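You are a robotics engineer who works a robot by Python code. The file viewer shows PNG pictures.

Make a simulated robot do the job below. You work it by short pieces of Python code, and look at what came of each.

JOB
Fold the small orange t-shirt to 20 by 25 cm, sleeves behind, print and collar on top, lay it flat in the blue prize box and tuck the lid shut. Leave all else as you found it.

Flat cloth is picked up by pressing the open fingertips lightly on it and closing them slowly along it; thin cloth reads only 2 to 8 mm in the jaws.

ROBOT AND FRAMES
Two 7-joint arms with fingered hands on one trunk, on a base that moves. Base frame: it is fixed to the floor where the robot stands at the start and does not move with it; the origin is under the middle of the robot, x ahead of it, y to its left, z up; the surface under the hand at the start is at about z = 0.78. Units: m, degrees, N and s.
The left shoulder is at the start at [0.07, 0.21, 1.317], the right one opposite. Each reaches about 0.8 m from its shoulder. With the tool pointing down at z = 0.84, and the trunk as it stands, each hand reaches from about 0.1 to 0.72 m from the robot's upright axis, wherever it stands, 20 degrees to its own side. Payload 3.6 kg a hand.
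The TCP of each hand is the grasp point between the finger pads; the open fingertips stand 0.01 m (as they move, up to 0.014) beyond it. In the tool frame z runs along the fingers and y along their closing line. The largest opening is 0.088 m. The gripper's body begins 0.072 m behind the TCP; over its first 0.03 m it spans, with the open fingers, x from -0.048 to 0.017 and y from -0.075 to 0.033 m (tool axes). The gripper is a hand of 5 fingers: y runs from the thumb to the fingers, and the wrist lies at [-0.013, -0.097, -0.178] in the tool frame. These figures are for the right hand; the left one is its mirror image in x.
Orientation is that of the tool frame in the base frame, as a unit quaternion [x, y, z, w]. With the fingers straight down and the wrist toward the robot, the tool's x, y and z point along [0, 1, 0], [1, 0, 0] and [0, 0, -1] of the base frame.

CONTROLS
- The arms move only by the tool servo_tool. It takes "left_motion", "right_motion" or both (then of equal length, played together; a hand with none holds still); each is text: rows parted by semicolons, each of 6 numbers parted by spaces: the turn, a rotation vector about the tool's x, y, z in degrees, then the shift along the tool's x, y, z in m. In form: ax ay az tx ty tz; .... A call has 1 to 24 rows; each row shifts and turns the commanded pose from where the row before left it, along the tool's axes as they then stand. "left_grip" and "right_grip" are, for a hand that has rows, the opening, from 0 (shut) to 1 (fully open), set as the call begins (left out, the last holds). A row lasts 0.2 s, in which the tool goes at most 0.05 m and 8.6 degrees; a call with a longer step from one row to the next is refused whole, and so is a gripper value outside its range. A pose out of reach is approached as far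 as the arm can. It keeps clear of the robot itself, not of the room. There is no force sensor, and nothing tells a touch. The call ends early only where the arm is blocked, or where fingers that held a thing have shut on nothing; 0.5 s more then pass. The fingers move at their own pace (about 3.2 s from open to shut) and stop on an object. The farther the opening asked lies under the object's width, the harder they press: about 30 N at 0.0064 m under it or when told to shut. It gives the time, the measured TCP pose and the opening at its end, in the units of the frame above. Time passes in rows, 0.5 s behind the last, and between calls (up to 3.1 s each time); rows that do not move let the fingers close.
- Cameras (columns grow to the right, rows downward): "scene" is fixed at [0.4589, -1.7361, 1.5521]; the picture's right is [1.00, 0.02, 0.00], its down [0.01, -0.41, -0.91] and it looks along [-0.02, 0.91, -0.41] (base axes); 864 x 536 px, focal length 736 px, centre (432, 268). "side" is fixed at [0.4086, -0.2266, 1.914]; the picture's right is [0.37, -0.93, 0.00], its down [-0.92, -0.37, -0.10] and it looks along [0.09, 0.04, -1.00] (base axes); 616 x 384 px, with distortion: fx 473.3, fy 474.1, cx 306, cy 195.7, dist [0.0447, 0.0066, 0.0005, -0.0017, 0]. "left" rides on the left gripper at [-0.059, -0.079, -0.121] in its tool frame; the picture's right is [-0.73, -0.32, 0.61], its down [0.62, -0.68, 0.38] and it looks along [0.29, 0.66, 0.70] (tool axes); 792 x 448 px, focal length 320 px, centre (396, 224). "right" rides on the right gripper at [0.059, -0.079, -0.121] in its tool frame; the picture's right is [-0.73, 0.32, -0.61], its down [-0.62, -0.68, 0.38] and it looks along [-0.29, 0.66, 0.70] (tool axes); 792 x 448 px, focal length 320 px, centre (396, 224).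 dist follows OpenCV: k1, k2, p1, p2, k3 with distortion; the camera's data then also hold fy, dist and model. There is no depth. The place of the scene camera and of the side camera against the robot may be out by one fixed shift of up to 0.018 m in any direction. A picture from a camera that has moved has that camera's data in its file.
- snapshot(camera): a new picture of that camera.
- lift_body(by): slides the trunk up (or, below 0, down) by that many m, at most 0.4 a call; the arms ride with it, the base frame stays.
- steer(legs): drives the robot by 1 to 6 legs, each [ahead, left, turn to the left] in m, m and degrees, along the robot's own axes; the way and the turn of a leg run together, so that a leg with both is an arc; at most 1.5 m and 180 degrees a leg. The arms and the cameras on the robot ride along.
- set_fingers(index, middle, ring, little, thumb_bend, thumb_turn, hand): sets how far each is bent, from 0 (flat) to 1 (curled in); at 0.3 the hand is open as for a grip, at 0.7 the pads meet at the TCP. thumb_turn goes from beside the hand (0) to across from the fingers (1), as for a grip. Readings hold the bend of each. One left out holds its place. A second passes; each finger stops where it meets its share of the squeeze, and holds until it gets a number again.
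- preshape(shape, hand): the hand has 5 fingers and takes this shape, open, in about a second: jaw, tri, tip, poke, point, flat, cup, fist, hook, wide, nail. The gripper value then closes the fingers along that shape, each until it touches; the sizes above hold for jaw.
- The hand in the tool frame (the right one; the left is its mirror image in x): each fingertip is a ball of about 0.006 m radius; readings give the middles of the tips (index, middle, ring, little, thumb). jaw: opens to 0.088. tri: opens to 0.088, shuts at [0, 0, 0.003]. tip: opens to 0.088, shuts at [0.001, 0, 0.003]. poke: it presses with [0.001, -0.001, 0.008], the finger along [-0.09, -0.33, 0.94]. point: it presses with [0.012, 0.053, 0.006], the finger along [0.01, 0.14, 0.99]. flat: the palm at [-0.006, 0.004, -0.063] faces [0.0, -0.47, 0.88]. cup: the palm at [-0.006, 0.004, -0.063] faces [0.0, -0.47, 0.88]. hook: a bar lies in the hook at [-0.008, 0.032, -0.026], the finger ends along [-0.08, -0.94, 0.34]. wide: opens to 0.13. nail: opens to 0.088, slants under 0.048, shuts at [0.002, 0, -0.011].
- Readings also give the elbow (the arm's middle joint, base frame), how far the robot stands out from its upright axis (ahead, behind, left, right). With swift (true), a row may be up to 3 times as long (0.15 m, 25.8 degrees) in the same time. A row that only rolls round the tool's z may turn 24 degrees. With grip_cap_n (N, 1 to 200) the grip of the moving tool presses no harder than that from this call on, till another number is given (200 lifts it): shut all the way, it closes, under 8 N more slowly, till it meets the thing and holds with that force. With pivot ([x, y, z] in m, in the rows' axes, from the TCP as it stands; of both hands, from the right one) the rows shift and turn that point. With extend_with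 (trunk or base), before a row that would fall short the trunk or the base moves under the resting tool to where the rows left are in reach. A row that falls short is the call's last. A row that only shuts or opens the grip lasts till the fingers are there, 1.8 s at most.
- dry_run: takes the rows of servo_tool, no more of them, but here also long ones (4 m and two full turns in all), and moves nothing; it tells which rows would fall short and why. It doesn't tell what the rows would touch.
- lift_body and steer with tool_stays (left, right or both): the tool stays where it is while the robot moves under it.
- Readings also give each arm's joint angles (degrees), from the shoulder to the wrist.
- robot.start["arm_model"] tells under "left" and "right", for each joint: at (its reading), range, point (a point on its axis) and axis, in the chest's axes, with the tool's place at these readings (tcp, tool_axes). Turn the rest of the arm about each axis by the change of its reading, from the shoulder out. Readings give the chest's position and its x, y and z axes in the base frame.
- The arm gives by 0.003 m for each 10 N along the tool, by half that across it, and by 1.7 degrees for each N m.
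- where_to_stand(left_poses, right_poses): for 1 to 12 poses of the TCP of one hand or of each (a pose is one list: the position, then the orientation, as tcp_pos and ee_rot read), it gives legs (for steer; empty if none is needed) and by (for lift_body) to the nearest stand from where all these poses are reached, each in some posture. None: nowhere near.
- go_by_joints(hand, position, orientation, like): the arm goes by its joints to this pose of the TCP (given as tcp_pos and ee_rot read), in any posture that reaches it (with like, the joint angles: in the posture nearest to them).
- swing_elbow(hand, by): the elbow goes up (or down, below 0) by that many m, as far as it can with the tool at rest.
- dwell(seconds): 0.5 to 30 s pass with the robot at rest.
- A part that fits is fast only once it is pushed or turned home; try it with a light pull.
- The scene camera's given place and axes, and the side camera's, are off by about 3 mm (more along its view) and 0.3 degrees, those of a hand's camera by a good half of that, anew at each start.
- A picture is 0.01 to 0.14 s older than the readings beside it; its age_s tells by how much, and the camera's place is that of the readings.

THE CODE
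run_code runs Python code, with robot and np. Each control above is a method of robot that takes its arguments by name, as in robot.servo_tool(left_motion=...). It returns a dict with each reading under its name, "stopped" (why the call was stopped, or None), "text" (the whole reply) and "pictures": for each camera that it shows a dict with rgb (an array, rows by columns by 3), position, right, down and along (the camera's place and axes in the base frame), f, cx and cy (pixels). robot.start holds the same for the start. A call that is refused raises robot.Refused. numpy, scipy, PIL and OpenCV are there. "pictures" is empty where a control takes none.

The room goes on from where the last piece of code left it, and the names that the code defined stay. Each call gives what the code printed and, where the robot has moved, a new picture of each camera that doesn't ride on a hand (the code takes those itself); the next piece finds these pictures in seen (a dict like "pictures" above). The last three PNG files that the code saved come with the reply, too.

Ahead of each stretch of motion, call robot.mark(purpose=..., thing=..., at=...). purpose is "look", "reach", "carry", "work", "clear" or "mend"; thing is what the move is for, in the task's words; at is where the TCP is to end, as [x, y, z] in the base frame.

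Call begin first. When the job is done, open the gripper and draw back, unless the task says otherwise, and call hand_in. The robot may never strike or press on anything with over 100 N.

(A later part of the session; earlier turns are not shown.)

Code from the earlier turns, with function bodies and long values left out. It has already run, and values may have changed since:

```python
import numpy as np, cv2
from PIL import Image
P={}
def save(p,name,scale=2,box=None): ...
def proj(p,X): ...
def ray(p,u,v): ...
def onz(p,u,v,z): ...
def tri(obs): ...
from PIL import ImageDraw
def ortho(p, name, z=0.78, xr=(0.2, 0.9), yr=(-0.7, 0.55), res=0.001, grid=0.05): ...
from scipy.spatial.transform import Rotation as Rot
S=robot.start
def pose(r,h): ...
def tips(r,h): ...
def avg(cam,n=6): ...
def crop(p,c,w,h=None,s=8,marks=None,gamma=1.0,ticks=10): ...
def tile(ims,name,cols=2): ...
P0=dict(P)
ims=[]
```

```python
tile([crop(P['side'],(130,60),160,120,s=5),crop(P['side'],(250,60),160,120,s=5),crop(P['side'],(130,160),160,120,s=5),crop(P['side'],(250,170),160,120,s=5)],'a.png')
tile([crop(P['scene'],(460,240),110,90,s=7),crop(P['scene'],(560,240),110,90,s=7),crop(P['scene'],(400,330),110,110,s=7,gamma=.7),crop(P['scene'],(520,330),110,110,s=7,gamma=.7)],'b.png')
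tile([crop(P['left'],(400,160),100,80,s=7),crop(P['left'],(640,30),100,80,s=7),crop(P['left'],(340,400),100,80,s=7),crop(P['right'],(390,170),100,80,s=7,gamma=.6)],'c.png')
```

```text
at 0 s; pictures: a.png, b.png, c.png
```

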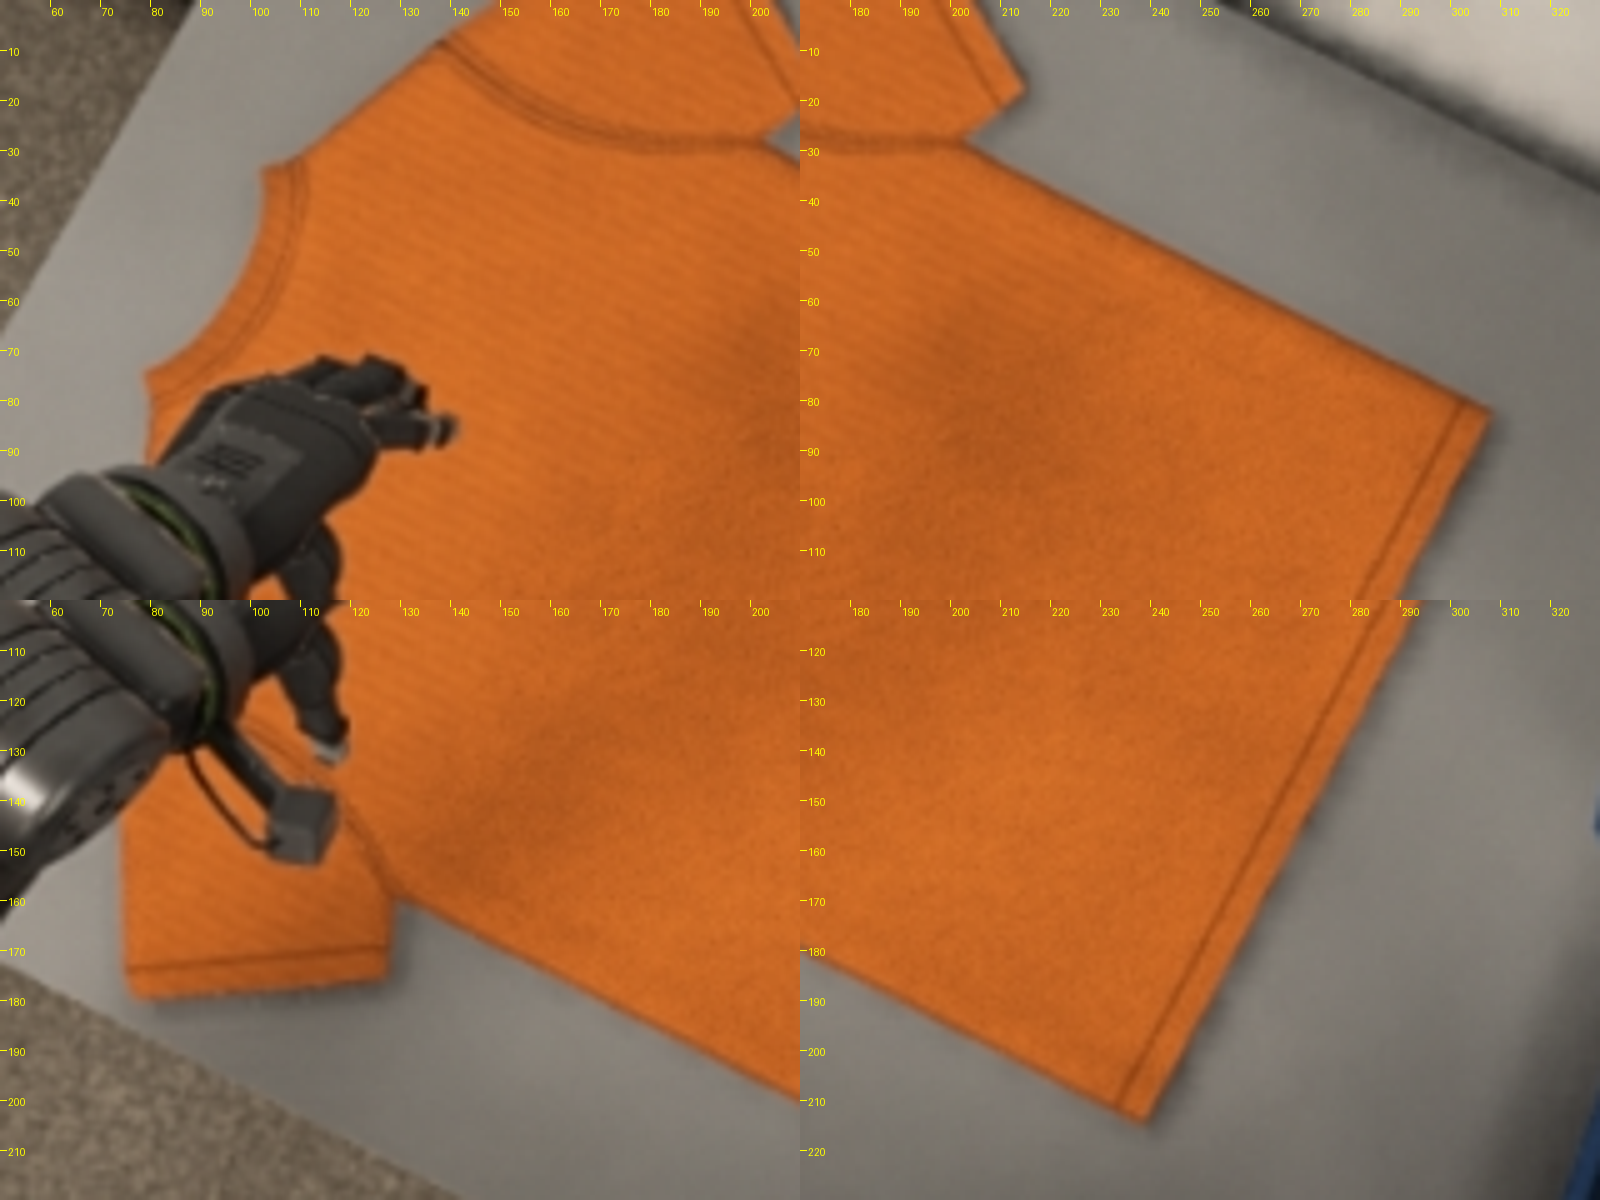

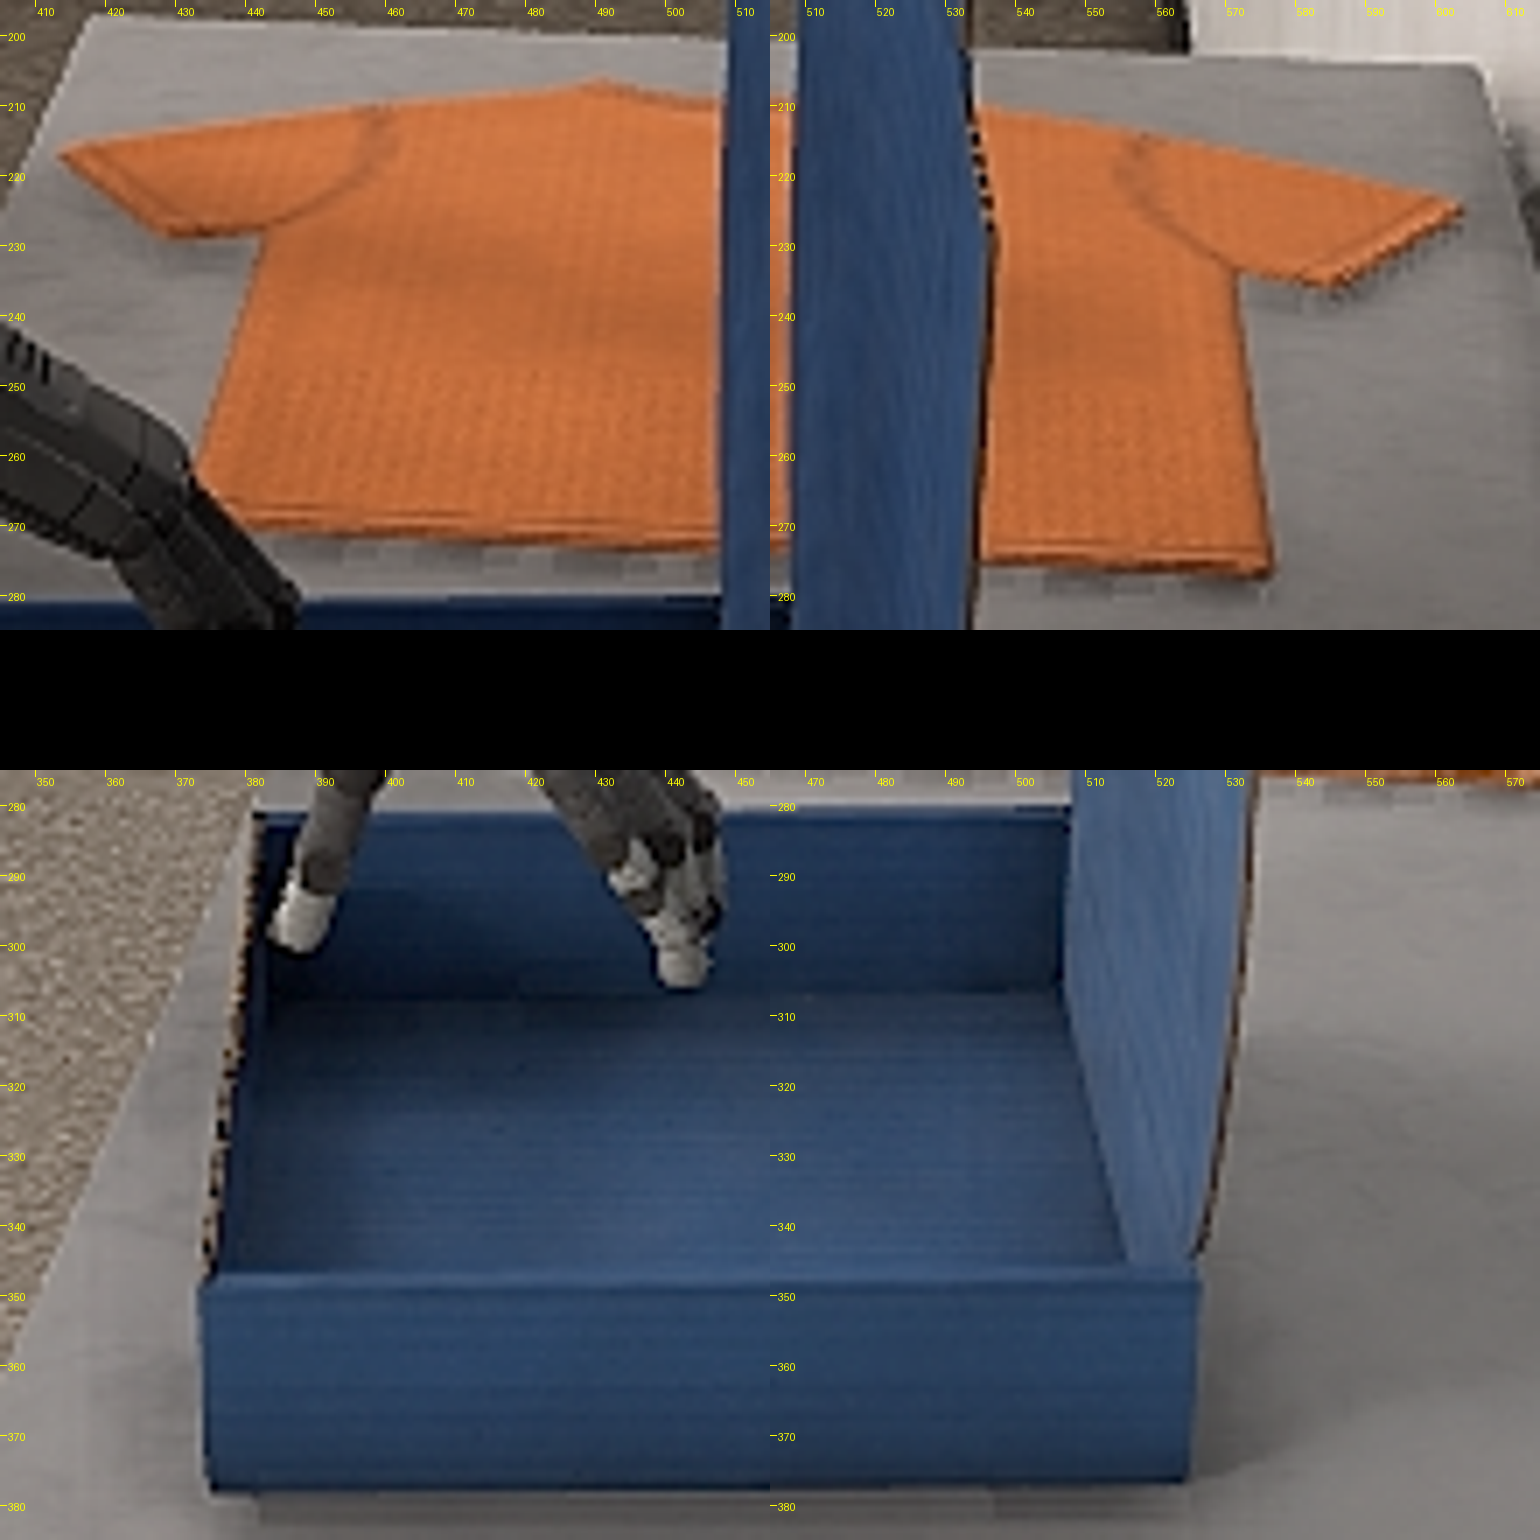

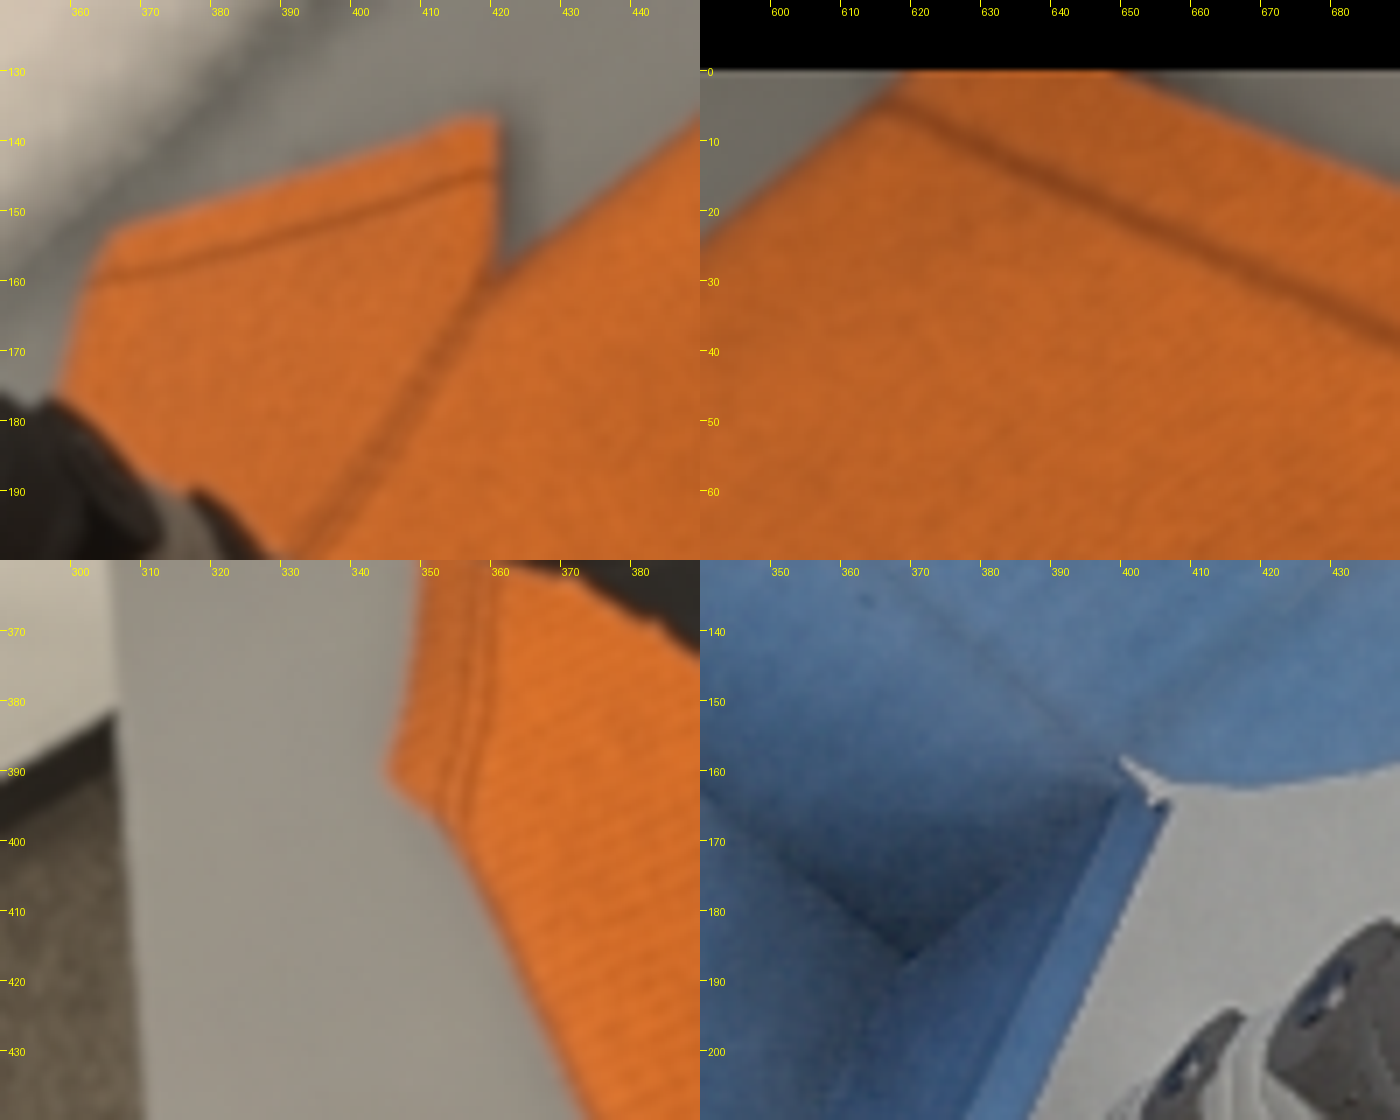

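```python
tile([crop(P['side'],(360,170),100,80,s=8,gamma=.7),crop(P['side'],(500,200),100,80,s=8,gamma=.7),crop(P['side'],(330,280),100,80,s=8,gamma=.7),crop(P['side'],(430,320),100,80,s=8,gamma=.7)],'a.png')
tile([crop(P['scene'],(520,190),70,120,s=10,gamma=.6),crop(P['scene'],(520,300),70,120,s=10,gamma=.6)],'b.png')
crop(P['right'],(396,224),792,448,s=2,gamma=.55,ticks=50).save('c.png')
```

```text
at 0 s; pictures: a.png, b.png, c.png
```

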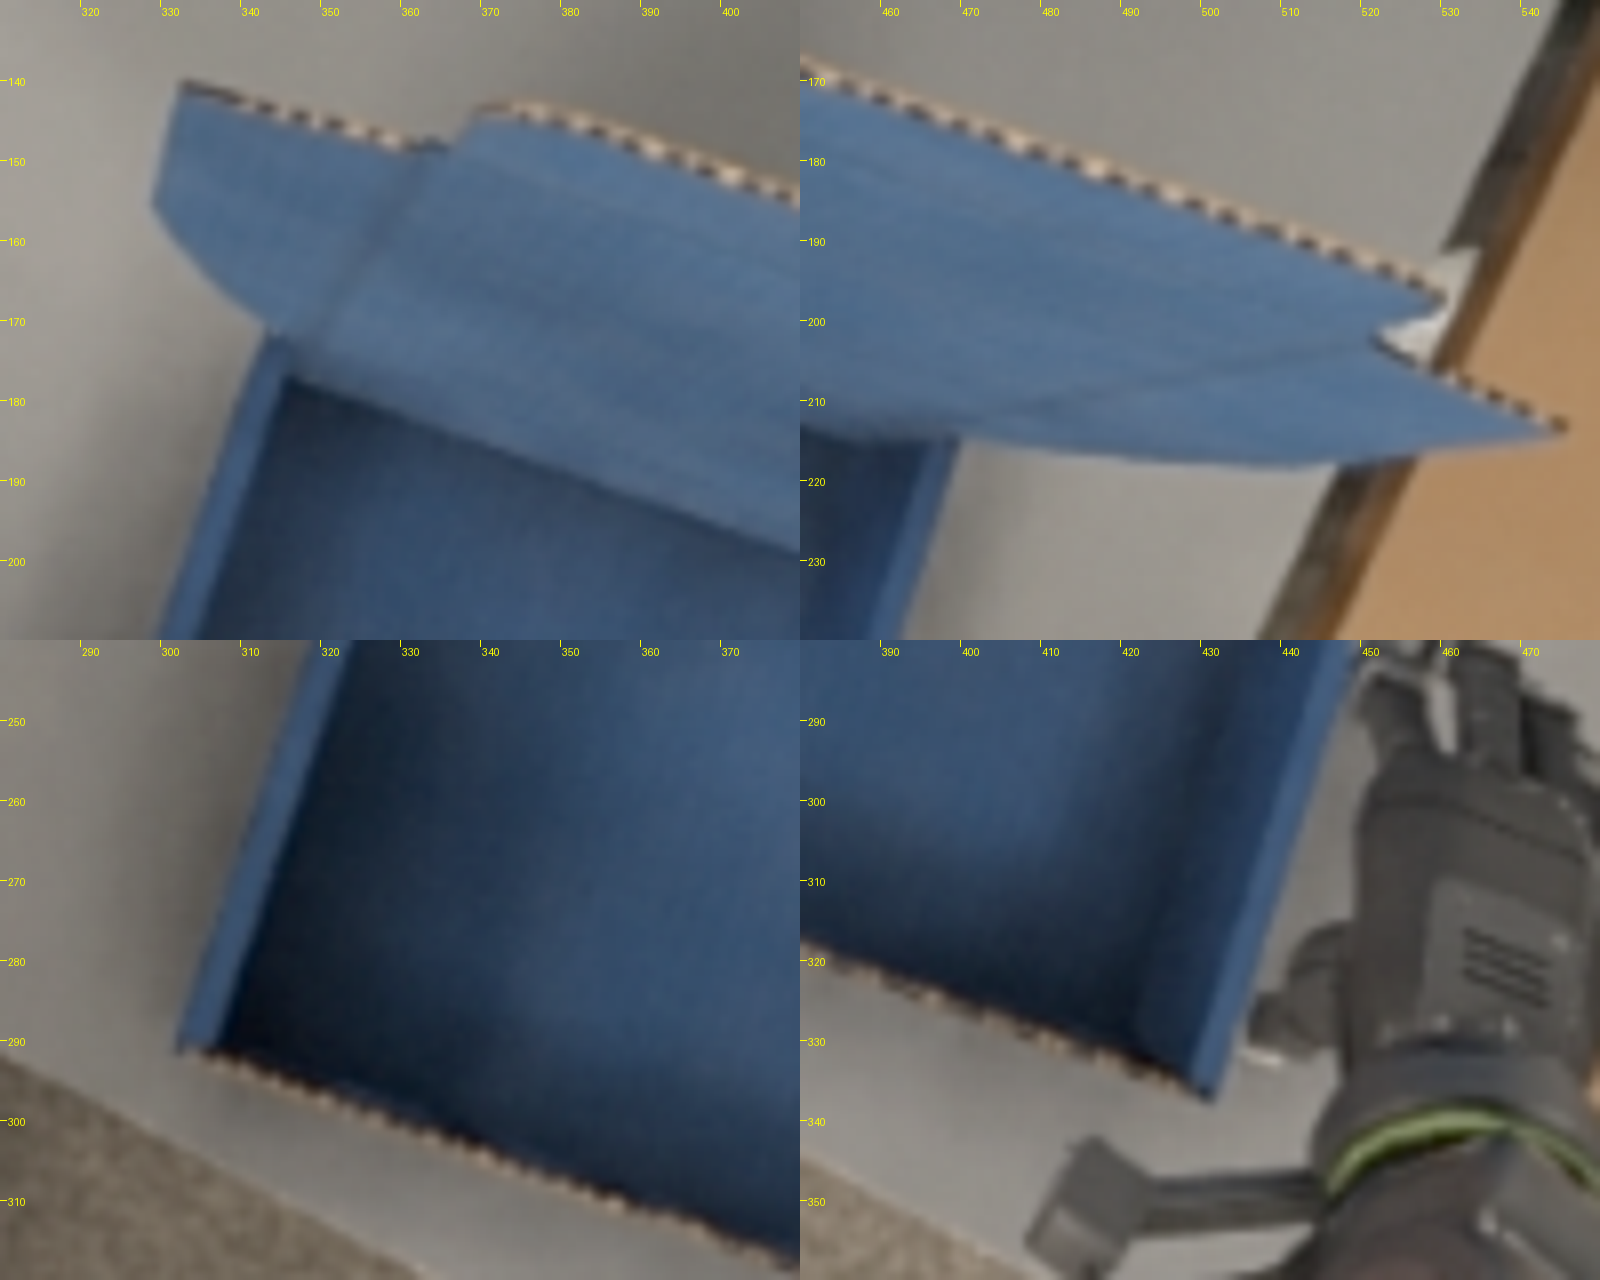

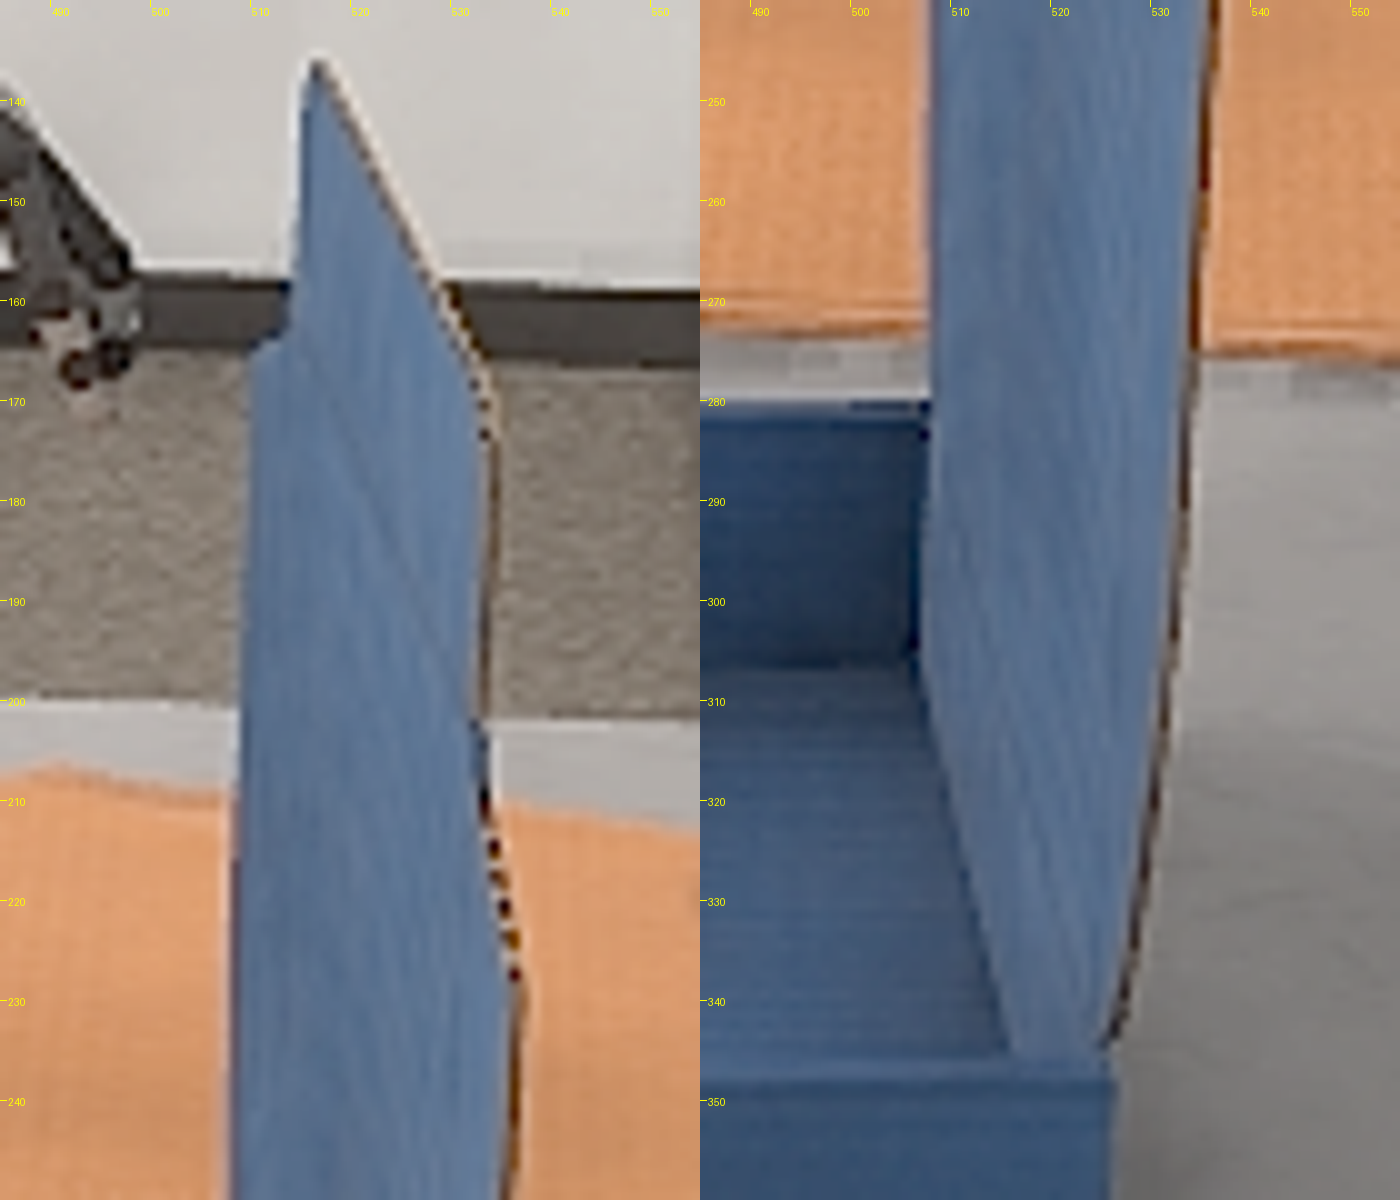

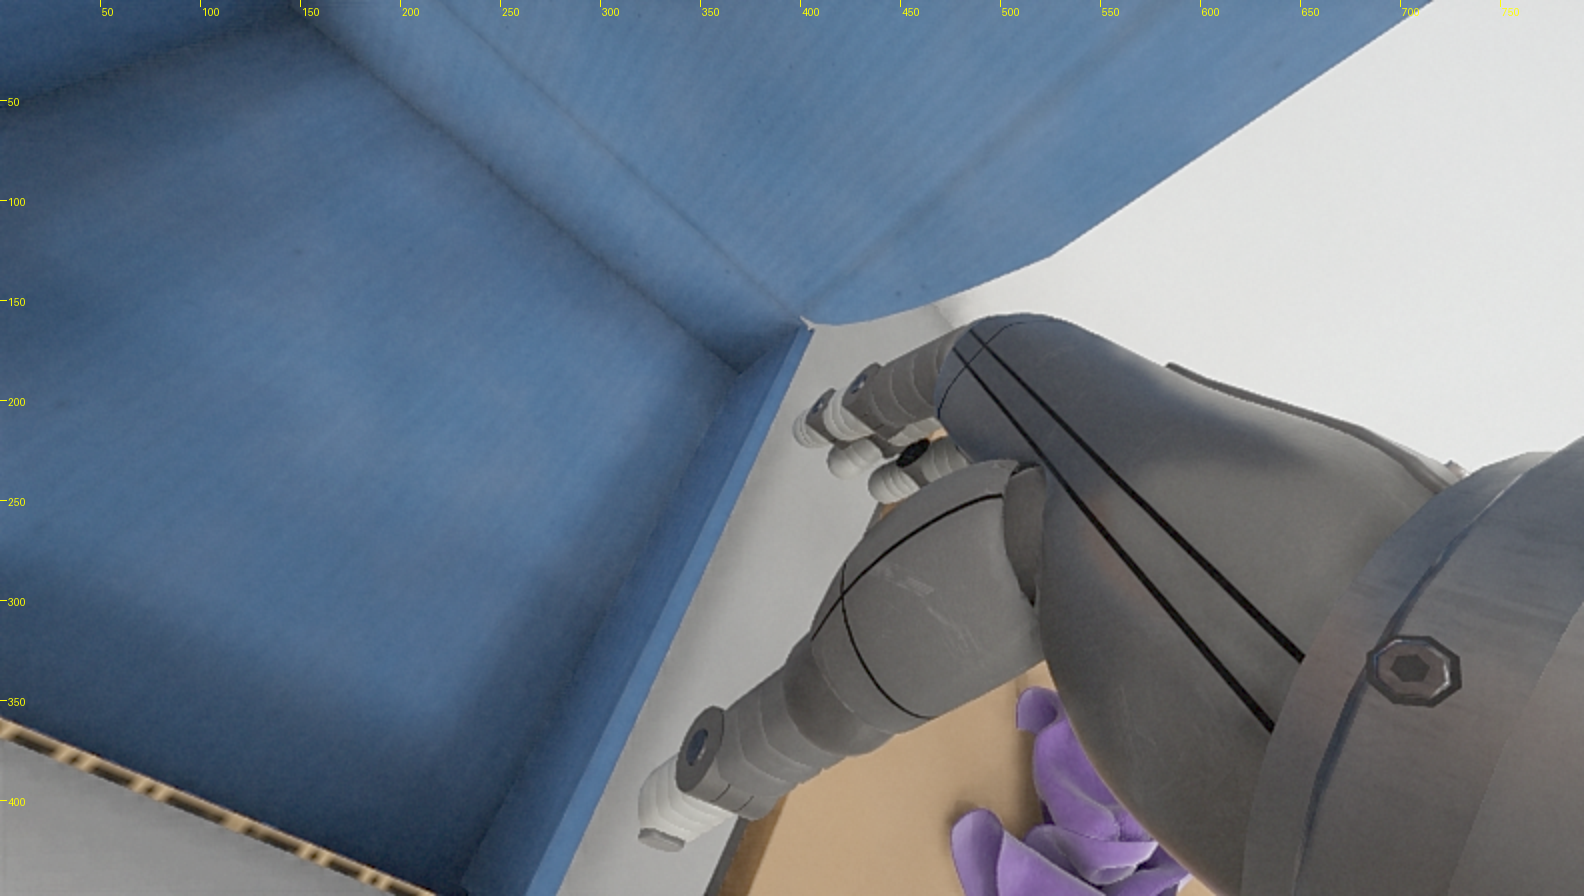

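```python
from scipy.optimize import least_squares
TL=tips(S,'left');TR=tips(S,'right')
known=[('scene',TL[4],458,168.8,.7),('scene',TR[4],387.8,297.6,.7),('scene',TR[2],442.4,302.6,.7),('scene',TL[0],493.5,170,1),
('side',TL[4],116.3,129.3,.7),('side',TL[0],138.8,86,.7),('side',TR[4],439,330,.7),('side',TR[0],452.5,281.5,1),
('left',TL[0],387.5,209,1.2),('left',TL[1],370.5,224.5,1.2),('left',TL[2],350.5,235.5,1.5),('left',TL[4],457,392,3),
('right',TR[0],405,214.5,1.2),('right',TR[1],422.5,229.5,1.2),('right',TR[2],443,242,1.5),('right',TR[4],335,399,3)]
feat={'fsi':[('side',215.3,18),('scene',584.5,235.2),('left',421.5,136)],
'fap':[('side',202.5,27.8),('scene',571.5,233.3),('left',420.3,160)],
'fhem':[('side',308.6,82.3),('scene',576.7,275.5),('left',630,-7)],
'ncol':[('side',78.7,74.5),('scene',490,206.3),('left',344.7,390.5)],
'nst':[('side',75.5,179.8),('scene',412.8,217)],'nsi':[('side',127.3,175.5),('scene',428.3,228.3)],
'nap':[('side',129,159.5),('scene',442.3,227.8)],'fst':[('scene',604,224),('left',365.5,153)],
'bFL':[('side',301.7,291.3),('scene',380.6,280.8)],'bFR':[('side',431.7,338),('scene',373.2,349)],
'bBR':[('side',470,214.5),('scene',526.6,347.8),('right',407,164.5)],
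'bBLfloor':[('side',346,177),('scene',507,306.6),('right',150,6)],
'flapL':[('side',332.5,140.5),('scene',510,165)],'flapR':[('side',546,213.5),('scene',537,229)],
'lidR':[('side',521,202.5),('scene',533,202.5)],'lidL':[('side',366,148.5),('scene',513.8,163.5)]}
names=list(feat); cams=['scene','side','left','right']
def adj(p,dp,dr):
    q=dict(p); B=np.stack([p['right'],p['down'],p['along']],1); B2=B@Rot.from_rotvec(dr).as_matrix()
    q['position']=p['position']+B@dp; q['right'],q['down'],q['along']=B2.T; return q
def mk(x):
    C={}
    for i,c in enumerate(cams):
        C[c]=adj(P0[c],x[3+6*i:6+6*i],x[6+6*i:9+6*i])
        if i<2: C[c]['position']=C[c]['position']+x[:3]
    return C
def res(x):
    C=mk(x); r=list(x[:3]/0.012)
    for i,c in enumerate(cams):
        k=1 if i<2 else .6
        r+=list(x[3+6*i:6+6*i]/(k*np.array([.002,.002,.004])))+list(x[6+6*i:9+6*i]/(k*np.radians(.25)))
    for c,X,u,v,s in known: r+=list((proj(C[c],X)[0]-[u,v])/s)
    for j,n in enumerate(names):
        for c,u,v in feat[n]: r+=list((proj(C[c],x[27+3*j:30+3*j])[0]-[u,v])/(0.6 if c in('scene','side') else 1.2))
    return np.array(r)
x0=np.concatenate([np.zeros(27)]+[tri([(P0[c],u,v) for c,u,v in feat[n]])[0] for n in names])
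sol=least_squares(res,x0,x_scale=0.01); xc=sol.x
print('cost',sol.cost,len(sol.fun)-len(x0)); print('shift',xc[:3].round(4))
for i,c in enumerate(cams): print(c,xc[3+6*i:6+6*i].round(4),np.degrees(xc[6+6*i:9+6*i]).round(2))
F={n:xc[27+3*j:30+3*j] for j,n in enumerate(names)}
for n in names: print(n,F[n].round(4))
def fix(c,p):
    i=cams.index(c); q=adj(p,xc[3+6*i:6+6*i],xc[6+6*i:9+6*i])
    if i<2: q['position']=q['position']+xc[:3]
    return q
def shot(c,n=3): return fix(c,avg(c,n))
C=mk(xc)
# table height from the box's foot below its right top corners
for n,uv in [('bFR',(374.5,378)),('bBR',(524.8,376.7))]:
    d=ray(C['scene'],*uv); t=(F[n][1]-C['scene']['position'][1])/d[1]; print(n,(C['scene']['position']+t*d).round(4))
_=ortho(C['side'],'a.png',z=0.785,xr=(0.25,0.95),yr=(-0.65,0.55))
```

```text
cost 15.2612283385611 60
shift [-0.0023  0.0003 -0.0103]
scene [ 0.0003  0.0004 -0.0002] [-0.2  -0.25  0.07]
side [-0.0004  0.0003 -0.0004] [0.06 0.1  0.17]
left [0.0002 0.0015 0.0013] [-0.05  0.02 -0.15]
right [ 0.0003 -0.0015  0.0015] [ 0.07 -0.08 -0.06]
fsi [0.8349 0.1814 0.7843]
fap [0.8017 0.2028 0.7807]
fhem [ 0.7703 -0.0894  0.7838]
ncol [0.5832 0.4313 0.7804]
nst [0.3467 0.3349 0.7788]
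nsi [0.399  0.2243 0.7855]
nap [0.4369 0.2375 0.7822]
fst [0.9059 0.2732 0.7834]
bFL [ 0.3059 -0.2572  0.8456]
bFR [ 0.3183 -0.5557  0.8463]
bBR [ 0.6025 -0.5444  0.846 ]
bBLfloor [ 0.5885 -0.2586  0.7845]
flapL [ 0.5874 -0.2044  1.0971]
flapR [ 0.6037 -0.5855  1.0977]
lidR [ 0.6002 -0.5303  1.1249]
lidL [ 0.5907 -0.2624  1.1173]
bFR [ 0.3184 -0.5557  0.7833]
bBR [ 0.6025 -0.5444  0.7824]
at 0 s; pictures: a.png
```

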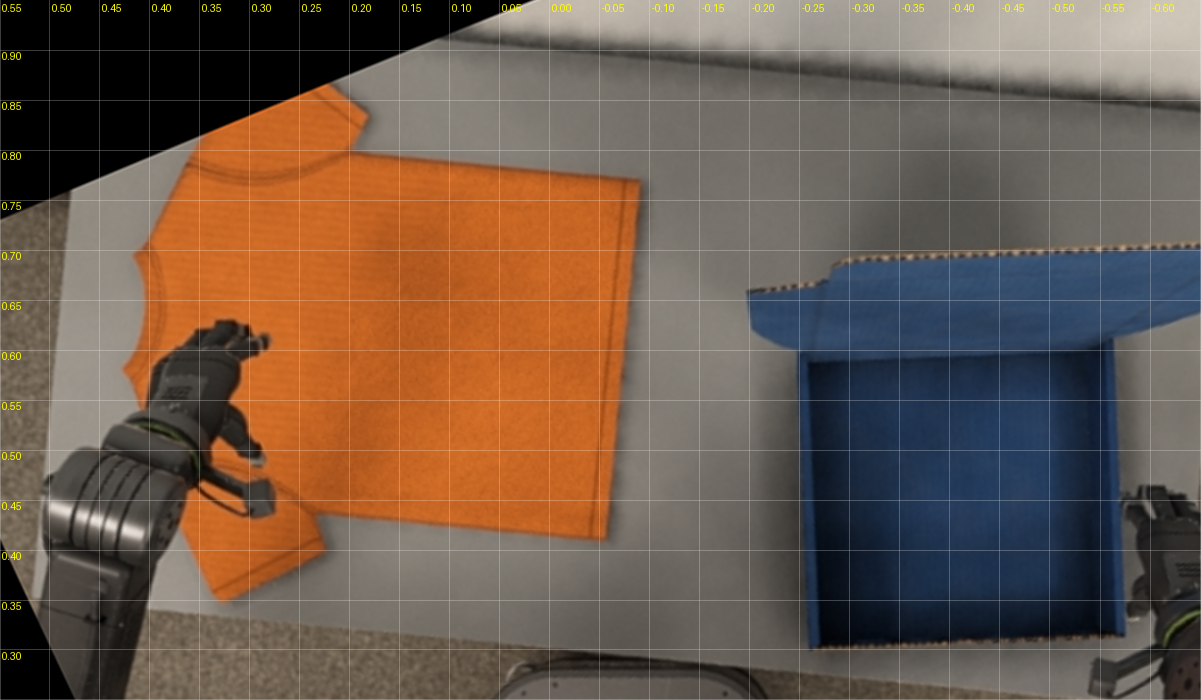

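```python
from scipy.spatial.transform import Slerp
nh=onz(C['side'],239.3,215.2,0.784); fh=onz(C['side'],308.6,82.3,0.784)
nap=onz(C['side'],129,159.5,0.784); fap=onz(C['side'],202.5,27.8,0.784)
O=(nh+fh)/2; O[2]=0
mid=(onz(C['side'],78.7,74.5,0.784)+onz(C['side'],102.3,33.8,0.784))/2
U=mid-O;U[2]=0;U/=np.linalg.norm(U); V=np.array([U[1],-U[0],0]); YAW=np.degrees(np.arctan2(V[1],V[0]))
def W(u,v,z): return O+u*U+v*V+np.array([0,0,z])
def uv(X): d=np.array(X)-O; return np.array([d@U,d@V,d[2]])
print(O,U,YAW)
for n,q in dict(nh=(239.3,215.2),fh=(308.6,82.3),nap=(129,159.5),fap=(202.5,27.8),nst=(75.5,179.8),nsi=(127.3,175.5),fsi=(215.3,18),nc=(78.7,74.5),fc=(102.3,33.8),fsh=(138,7.5)).items(): print(n,uv(onz(C['side'],*q,0.784)).round(3))
RD=Rot.from_matrix(np.array([[0,1,0],[1,0,0],[0,0,-1.]]).T)
def ori(yaw=0,tilt=0,roll=0):
    # yaw about z (fingers' heading); tilt>0: fingertips swing toward the fingers' side (hand flatter); roll about the heading
    return Rot.from_euler('z',yaw,degrees=True)*Rot.from_euler('x',roll,degrees=True)*Rot.from_euler('y',-tilt,degrees=True)*RD
last=S
CMD={h:pose(S,h) for h in('left','right')}
def rows(start,poses):
    p,R=start; out=[]
    for q,Q in poses:
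        a=np.degrees((R.inv()*Q).as_rotvec()); t=R.inv().apply(np.array(q)-p)
        out.append(' '.join('%.3f'%v for v in a)+' '+' '.join('%.5f'%v for v in t)); p,R=np.array(q),Q
    return '; '.join(out)
from scipy.interpolate import PchipInterpolator
def path(keys,n,ease=True,ts=None):
    ps=np.array([k[0] for k in keys],float); Rs=Rot.from_quat([k[1].as_quat() for k in keys])
    if ts is None:
        d=[max(np.linalg.norm(ps[i+1]-ps[i])/0.05,np.degrees((Rs[i].inv()*Rs[i+1]).magnitude())/8.6,1e-3) for i in range(len(ps)-1)]
        ts=np.concatenate([[0],np.cumsum(d)])
    ts=np.array(ts,float);ts/=ts[-1]
    s=np.arange(1,n+1)/n
    if ease: s=0.5*s+0.5*(1-np.cos(np.pi*s))/2
    s=np.clip(s,0,1); Pp=PchipInterpolator(ts,ps)(s); Rr=Slerp(ts,Rs)(s)
    return [(Pp[i],Rr[i]) for i in range(n)]
def show(r):
    print('t',r['clock'],'stopped',r['stopped'],'base',r['robot x, y, heading'],'chest z',r['chest position'][2])
    for h in('left','right'):
        p,R=pose(r,h)
        print(h,'tcp',p,'err mm',((p-CMD[h][0])*1000).round(1),'rot err %.1f'%np.degrees((R.inv()*CMD[h][1]).magnitude()),'w',r[h+'_grip_width'],'bend',r[h+'_bend'],'\n   q',r[h+'_joint angles'],'elbow',r[h+'_elbow'])
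def go(L=None,R=None,lg=None,rg=None,quiet=False,**kw):
    global last
    a={}
    if L is not None: a['left_motion']=rows(CMD['left'],L)
    if R is not None: a['right_motion']=rows(CMD['right'],R)
    if lg is not None: a['left_grip']=lg
    if rg is not None: a['right_grip']=rg
    r=robot.servo_tool(**a,**kw); last=r
    if L is not None: CMD['left']=(np.array(L[-1][0]),L[-1][1])
    if R is not None: CMD['right']=(np.array(R[-1][0]),R[-1][1])
    if not quiet or r['stopped']: show(r)
    if r['stopped']: print(r['text'])
    return r
def dry(L=None,R=None):
    a={}
    if L is not None: a['left_motion']=rows(CMD['left'],L)
    if R is not None: a['right_motion']=rows(CMD['right'],R)
    r=robot.dry_run(**a); print(r['text']); return r
R0=ori(YAW)
r=dry([(W(.365,-.24,.83),R0),(W(.365,-.24,.79),R0),(W(.365,-.1,.92),R0),(W(.365,.03,.81),R0),(W(.365,.09,.80),R0)],
    [(W(-.1,-.15,.93),R0),(W(.025,-.155,.79),R0),(W(.025,-.1,.84),R0),(W(.025,-.05,.80),R0),(W(.025,0,.8),R0)])
print(r.keys())
def pl(p,R): return list(map(float,np.round(p,4)))+list(map(float,np.round(R.as_quat(),4)))
print(robot.where_to_stand(left_poses=[pl(W(.365,-.24,.79),R0),pl(W(.365,.24,.79),R0)],right_poses=[pl(W(.025,-.155,.79),R0),pl(W(.025,.155,.79),R0)])['text'])
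```

```text
[ 0.59049781 -0.07308339  0.        ] [0.09617575 0.99536437 0.        ] -5.518995311397473
nh [-0.001 -0.181  0.784]
fh [0.001 0.181 0.784]
nap [ 0.294 -0.183  0.784]
fap [0.293 0.183 0.784]
nst [ 0.38  -0.282  0.784]
nsi [ 0.278 -0.218  0.784]
fsi [0.277 0.219 0.784]
nc [ 0.499 -0.057  0.784]
fc [0.499 0.057 0.784]
fsh [0.455 0.155 0.784]
left hand would fall short: row 5 (row 5: the arm is stretched; short by 0.057 m and 0.0 degrees; the last pose is in reach with the trunk moved by -0.15 m; with extend_with the robot looks for a place from which the rows are in reach)
left fingertips at the last pose, as now bent (base frame): [[0.763, 0.273, 0.799], [0.765, 0.287, 0.798], [0.767, 0.3, 0.801], [0.766, 0.314, 0.817], [0.665, 0.287, 0.8]]
right fingertips at the last pose, as now bent (base frame): [[0.641, -0.047, 0.799], [0.641, -0.061, 0.798], [0.64, -0.075, 0.801], [0.636, -0.088, 0.817], [0.542, -0.043, 0.8]]
dict_keys(['stopped', 'text', 'left hand would fall short', 'left fingertips at the last pose, as now bent (base frame)', 'right fingertips at the last pose, as now bent (base frame)', 'pictures'])
legs: [[0.3, 0.0, 0.0]]
by: -0.1
at 0 s; pictures: scene, side
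```

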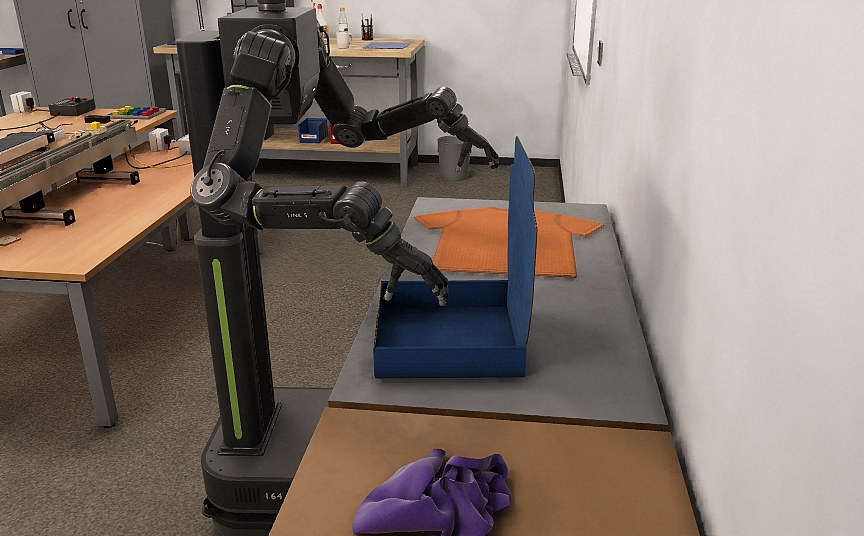

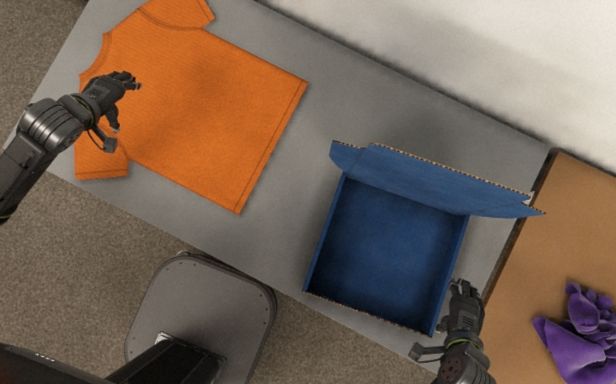

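```python
gL=W(.365,-.243,.825); gR=W(.03,-.1535,.825)
robot.mark(purpose='reach',thing='orange t-shirt, near sleeve and near hem corner',at=list(map(float,gL)))
n=18
L=path([CMD['left'],(W(.35,-.22,.88),R0),(gL,R0)],n)
Rr=path([CMD['right'],(np.array([.42,-.2,.93]),R0),(W(.02,-.153,.88),R0),(gR,R0)],n)
r=go(L,Rr,lg=0.4,rg=0.4)
print(r['left_fingertips'],r['right_fingertips'])
def handpics(name='h.png',hands=('left','right'),s=1.5,gamma=.8,marks=None):
    global HP
    HP={h:shot(h) for h in hands}
    tile([crop(HP[h],(396,224),792,448,s=s,gamma=gamma,ticks=50,marks=None if marks is None else proj(HP[h],marks)) for h in hands],name,cols=1)
mk_=[W(.38,-.282,.784),W(.278,-.218,.784),W(.294,-.183,.784),W(0,-.181,.784),W(0,.181,.784)]
handpics(marks=mk_,s=2)
```

```text
t 5.0 stopped None base [0.002, -0.003, 0.1] chest z 1.3172
left tcp [0.3827 0.3147 0.8257] err mm [-1.   1.1  0.7] rot err 0.3 w 0.0345 bend [0.54, 0.54, 0.54, 0.54, 0.55, 1.0] 
   q [-19.1, 46.0, -13.9, 107.6, 20.4, -40.3, 26.9] elbow [0.025, 0.426, 1.102]
right tcp [ 0.4401 -0.0277  0.8258] err mm [-0.5  0.8  0.8] rot err 0.2 w 0.0348 bend [0.54, 0.54, 0.54, 0.54, 0.55, 1.0] 
   q [0.6, -0.2, -33.4, 93.8, -24.2, -66.2, 43.3] elbow [0.098, -0.193, 1.011]
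[[-0.005, 0.0236, 0.003], [0.0091, 0.0239, 0.0022], [0.0225, 0.0234, 0.0004], [0.0363, 0.026, -0.0102], [0.0008, -0.0238, 0.0033]] [[0.0051, 0.0233, 0.0035], [-0.0084, 0.0228, 0.0028], [-0.0229, 0.0242, -0.0006], [-0.0361, 0.0259, -0.0098], [0.0005, -0.0239, 0.0038]]
at 5 s; pictures: scene, side, h.png
```

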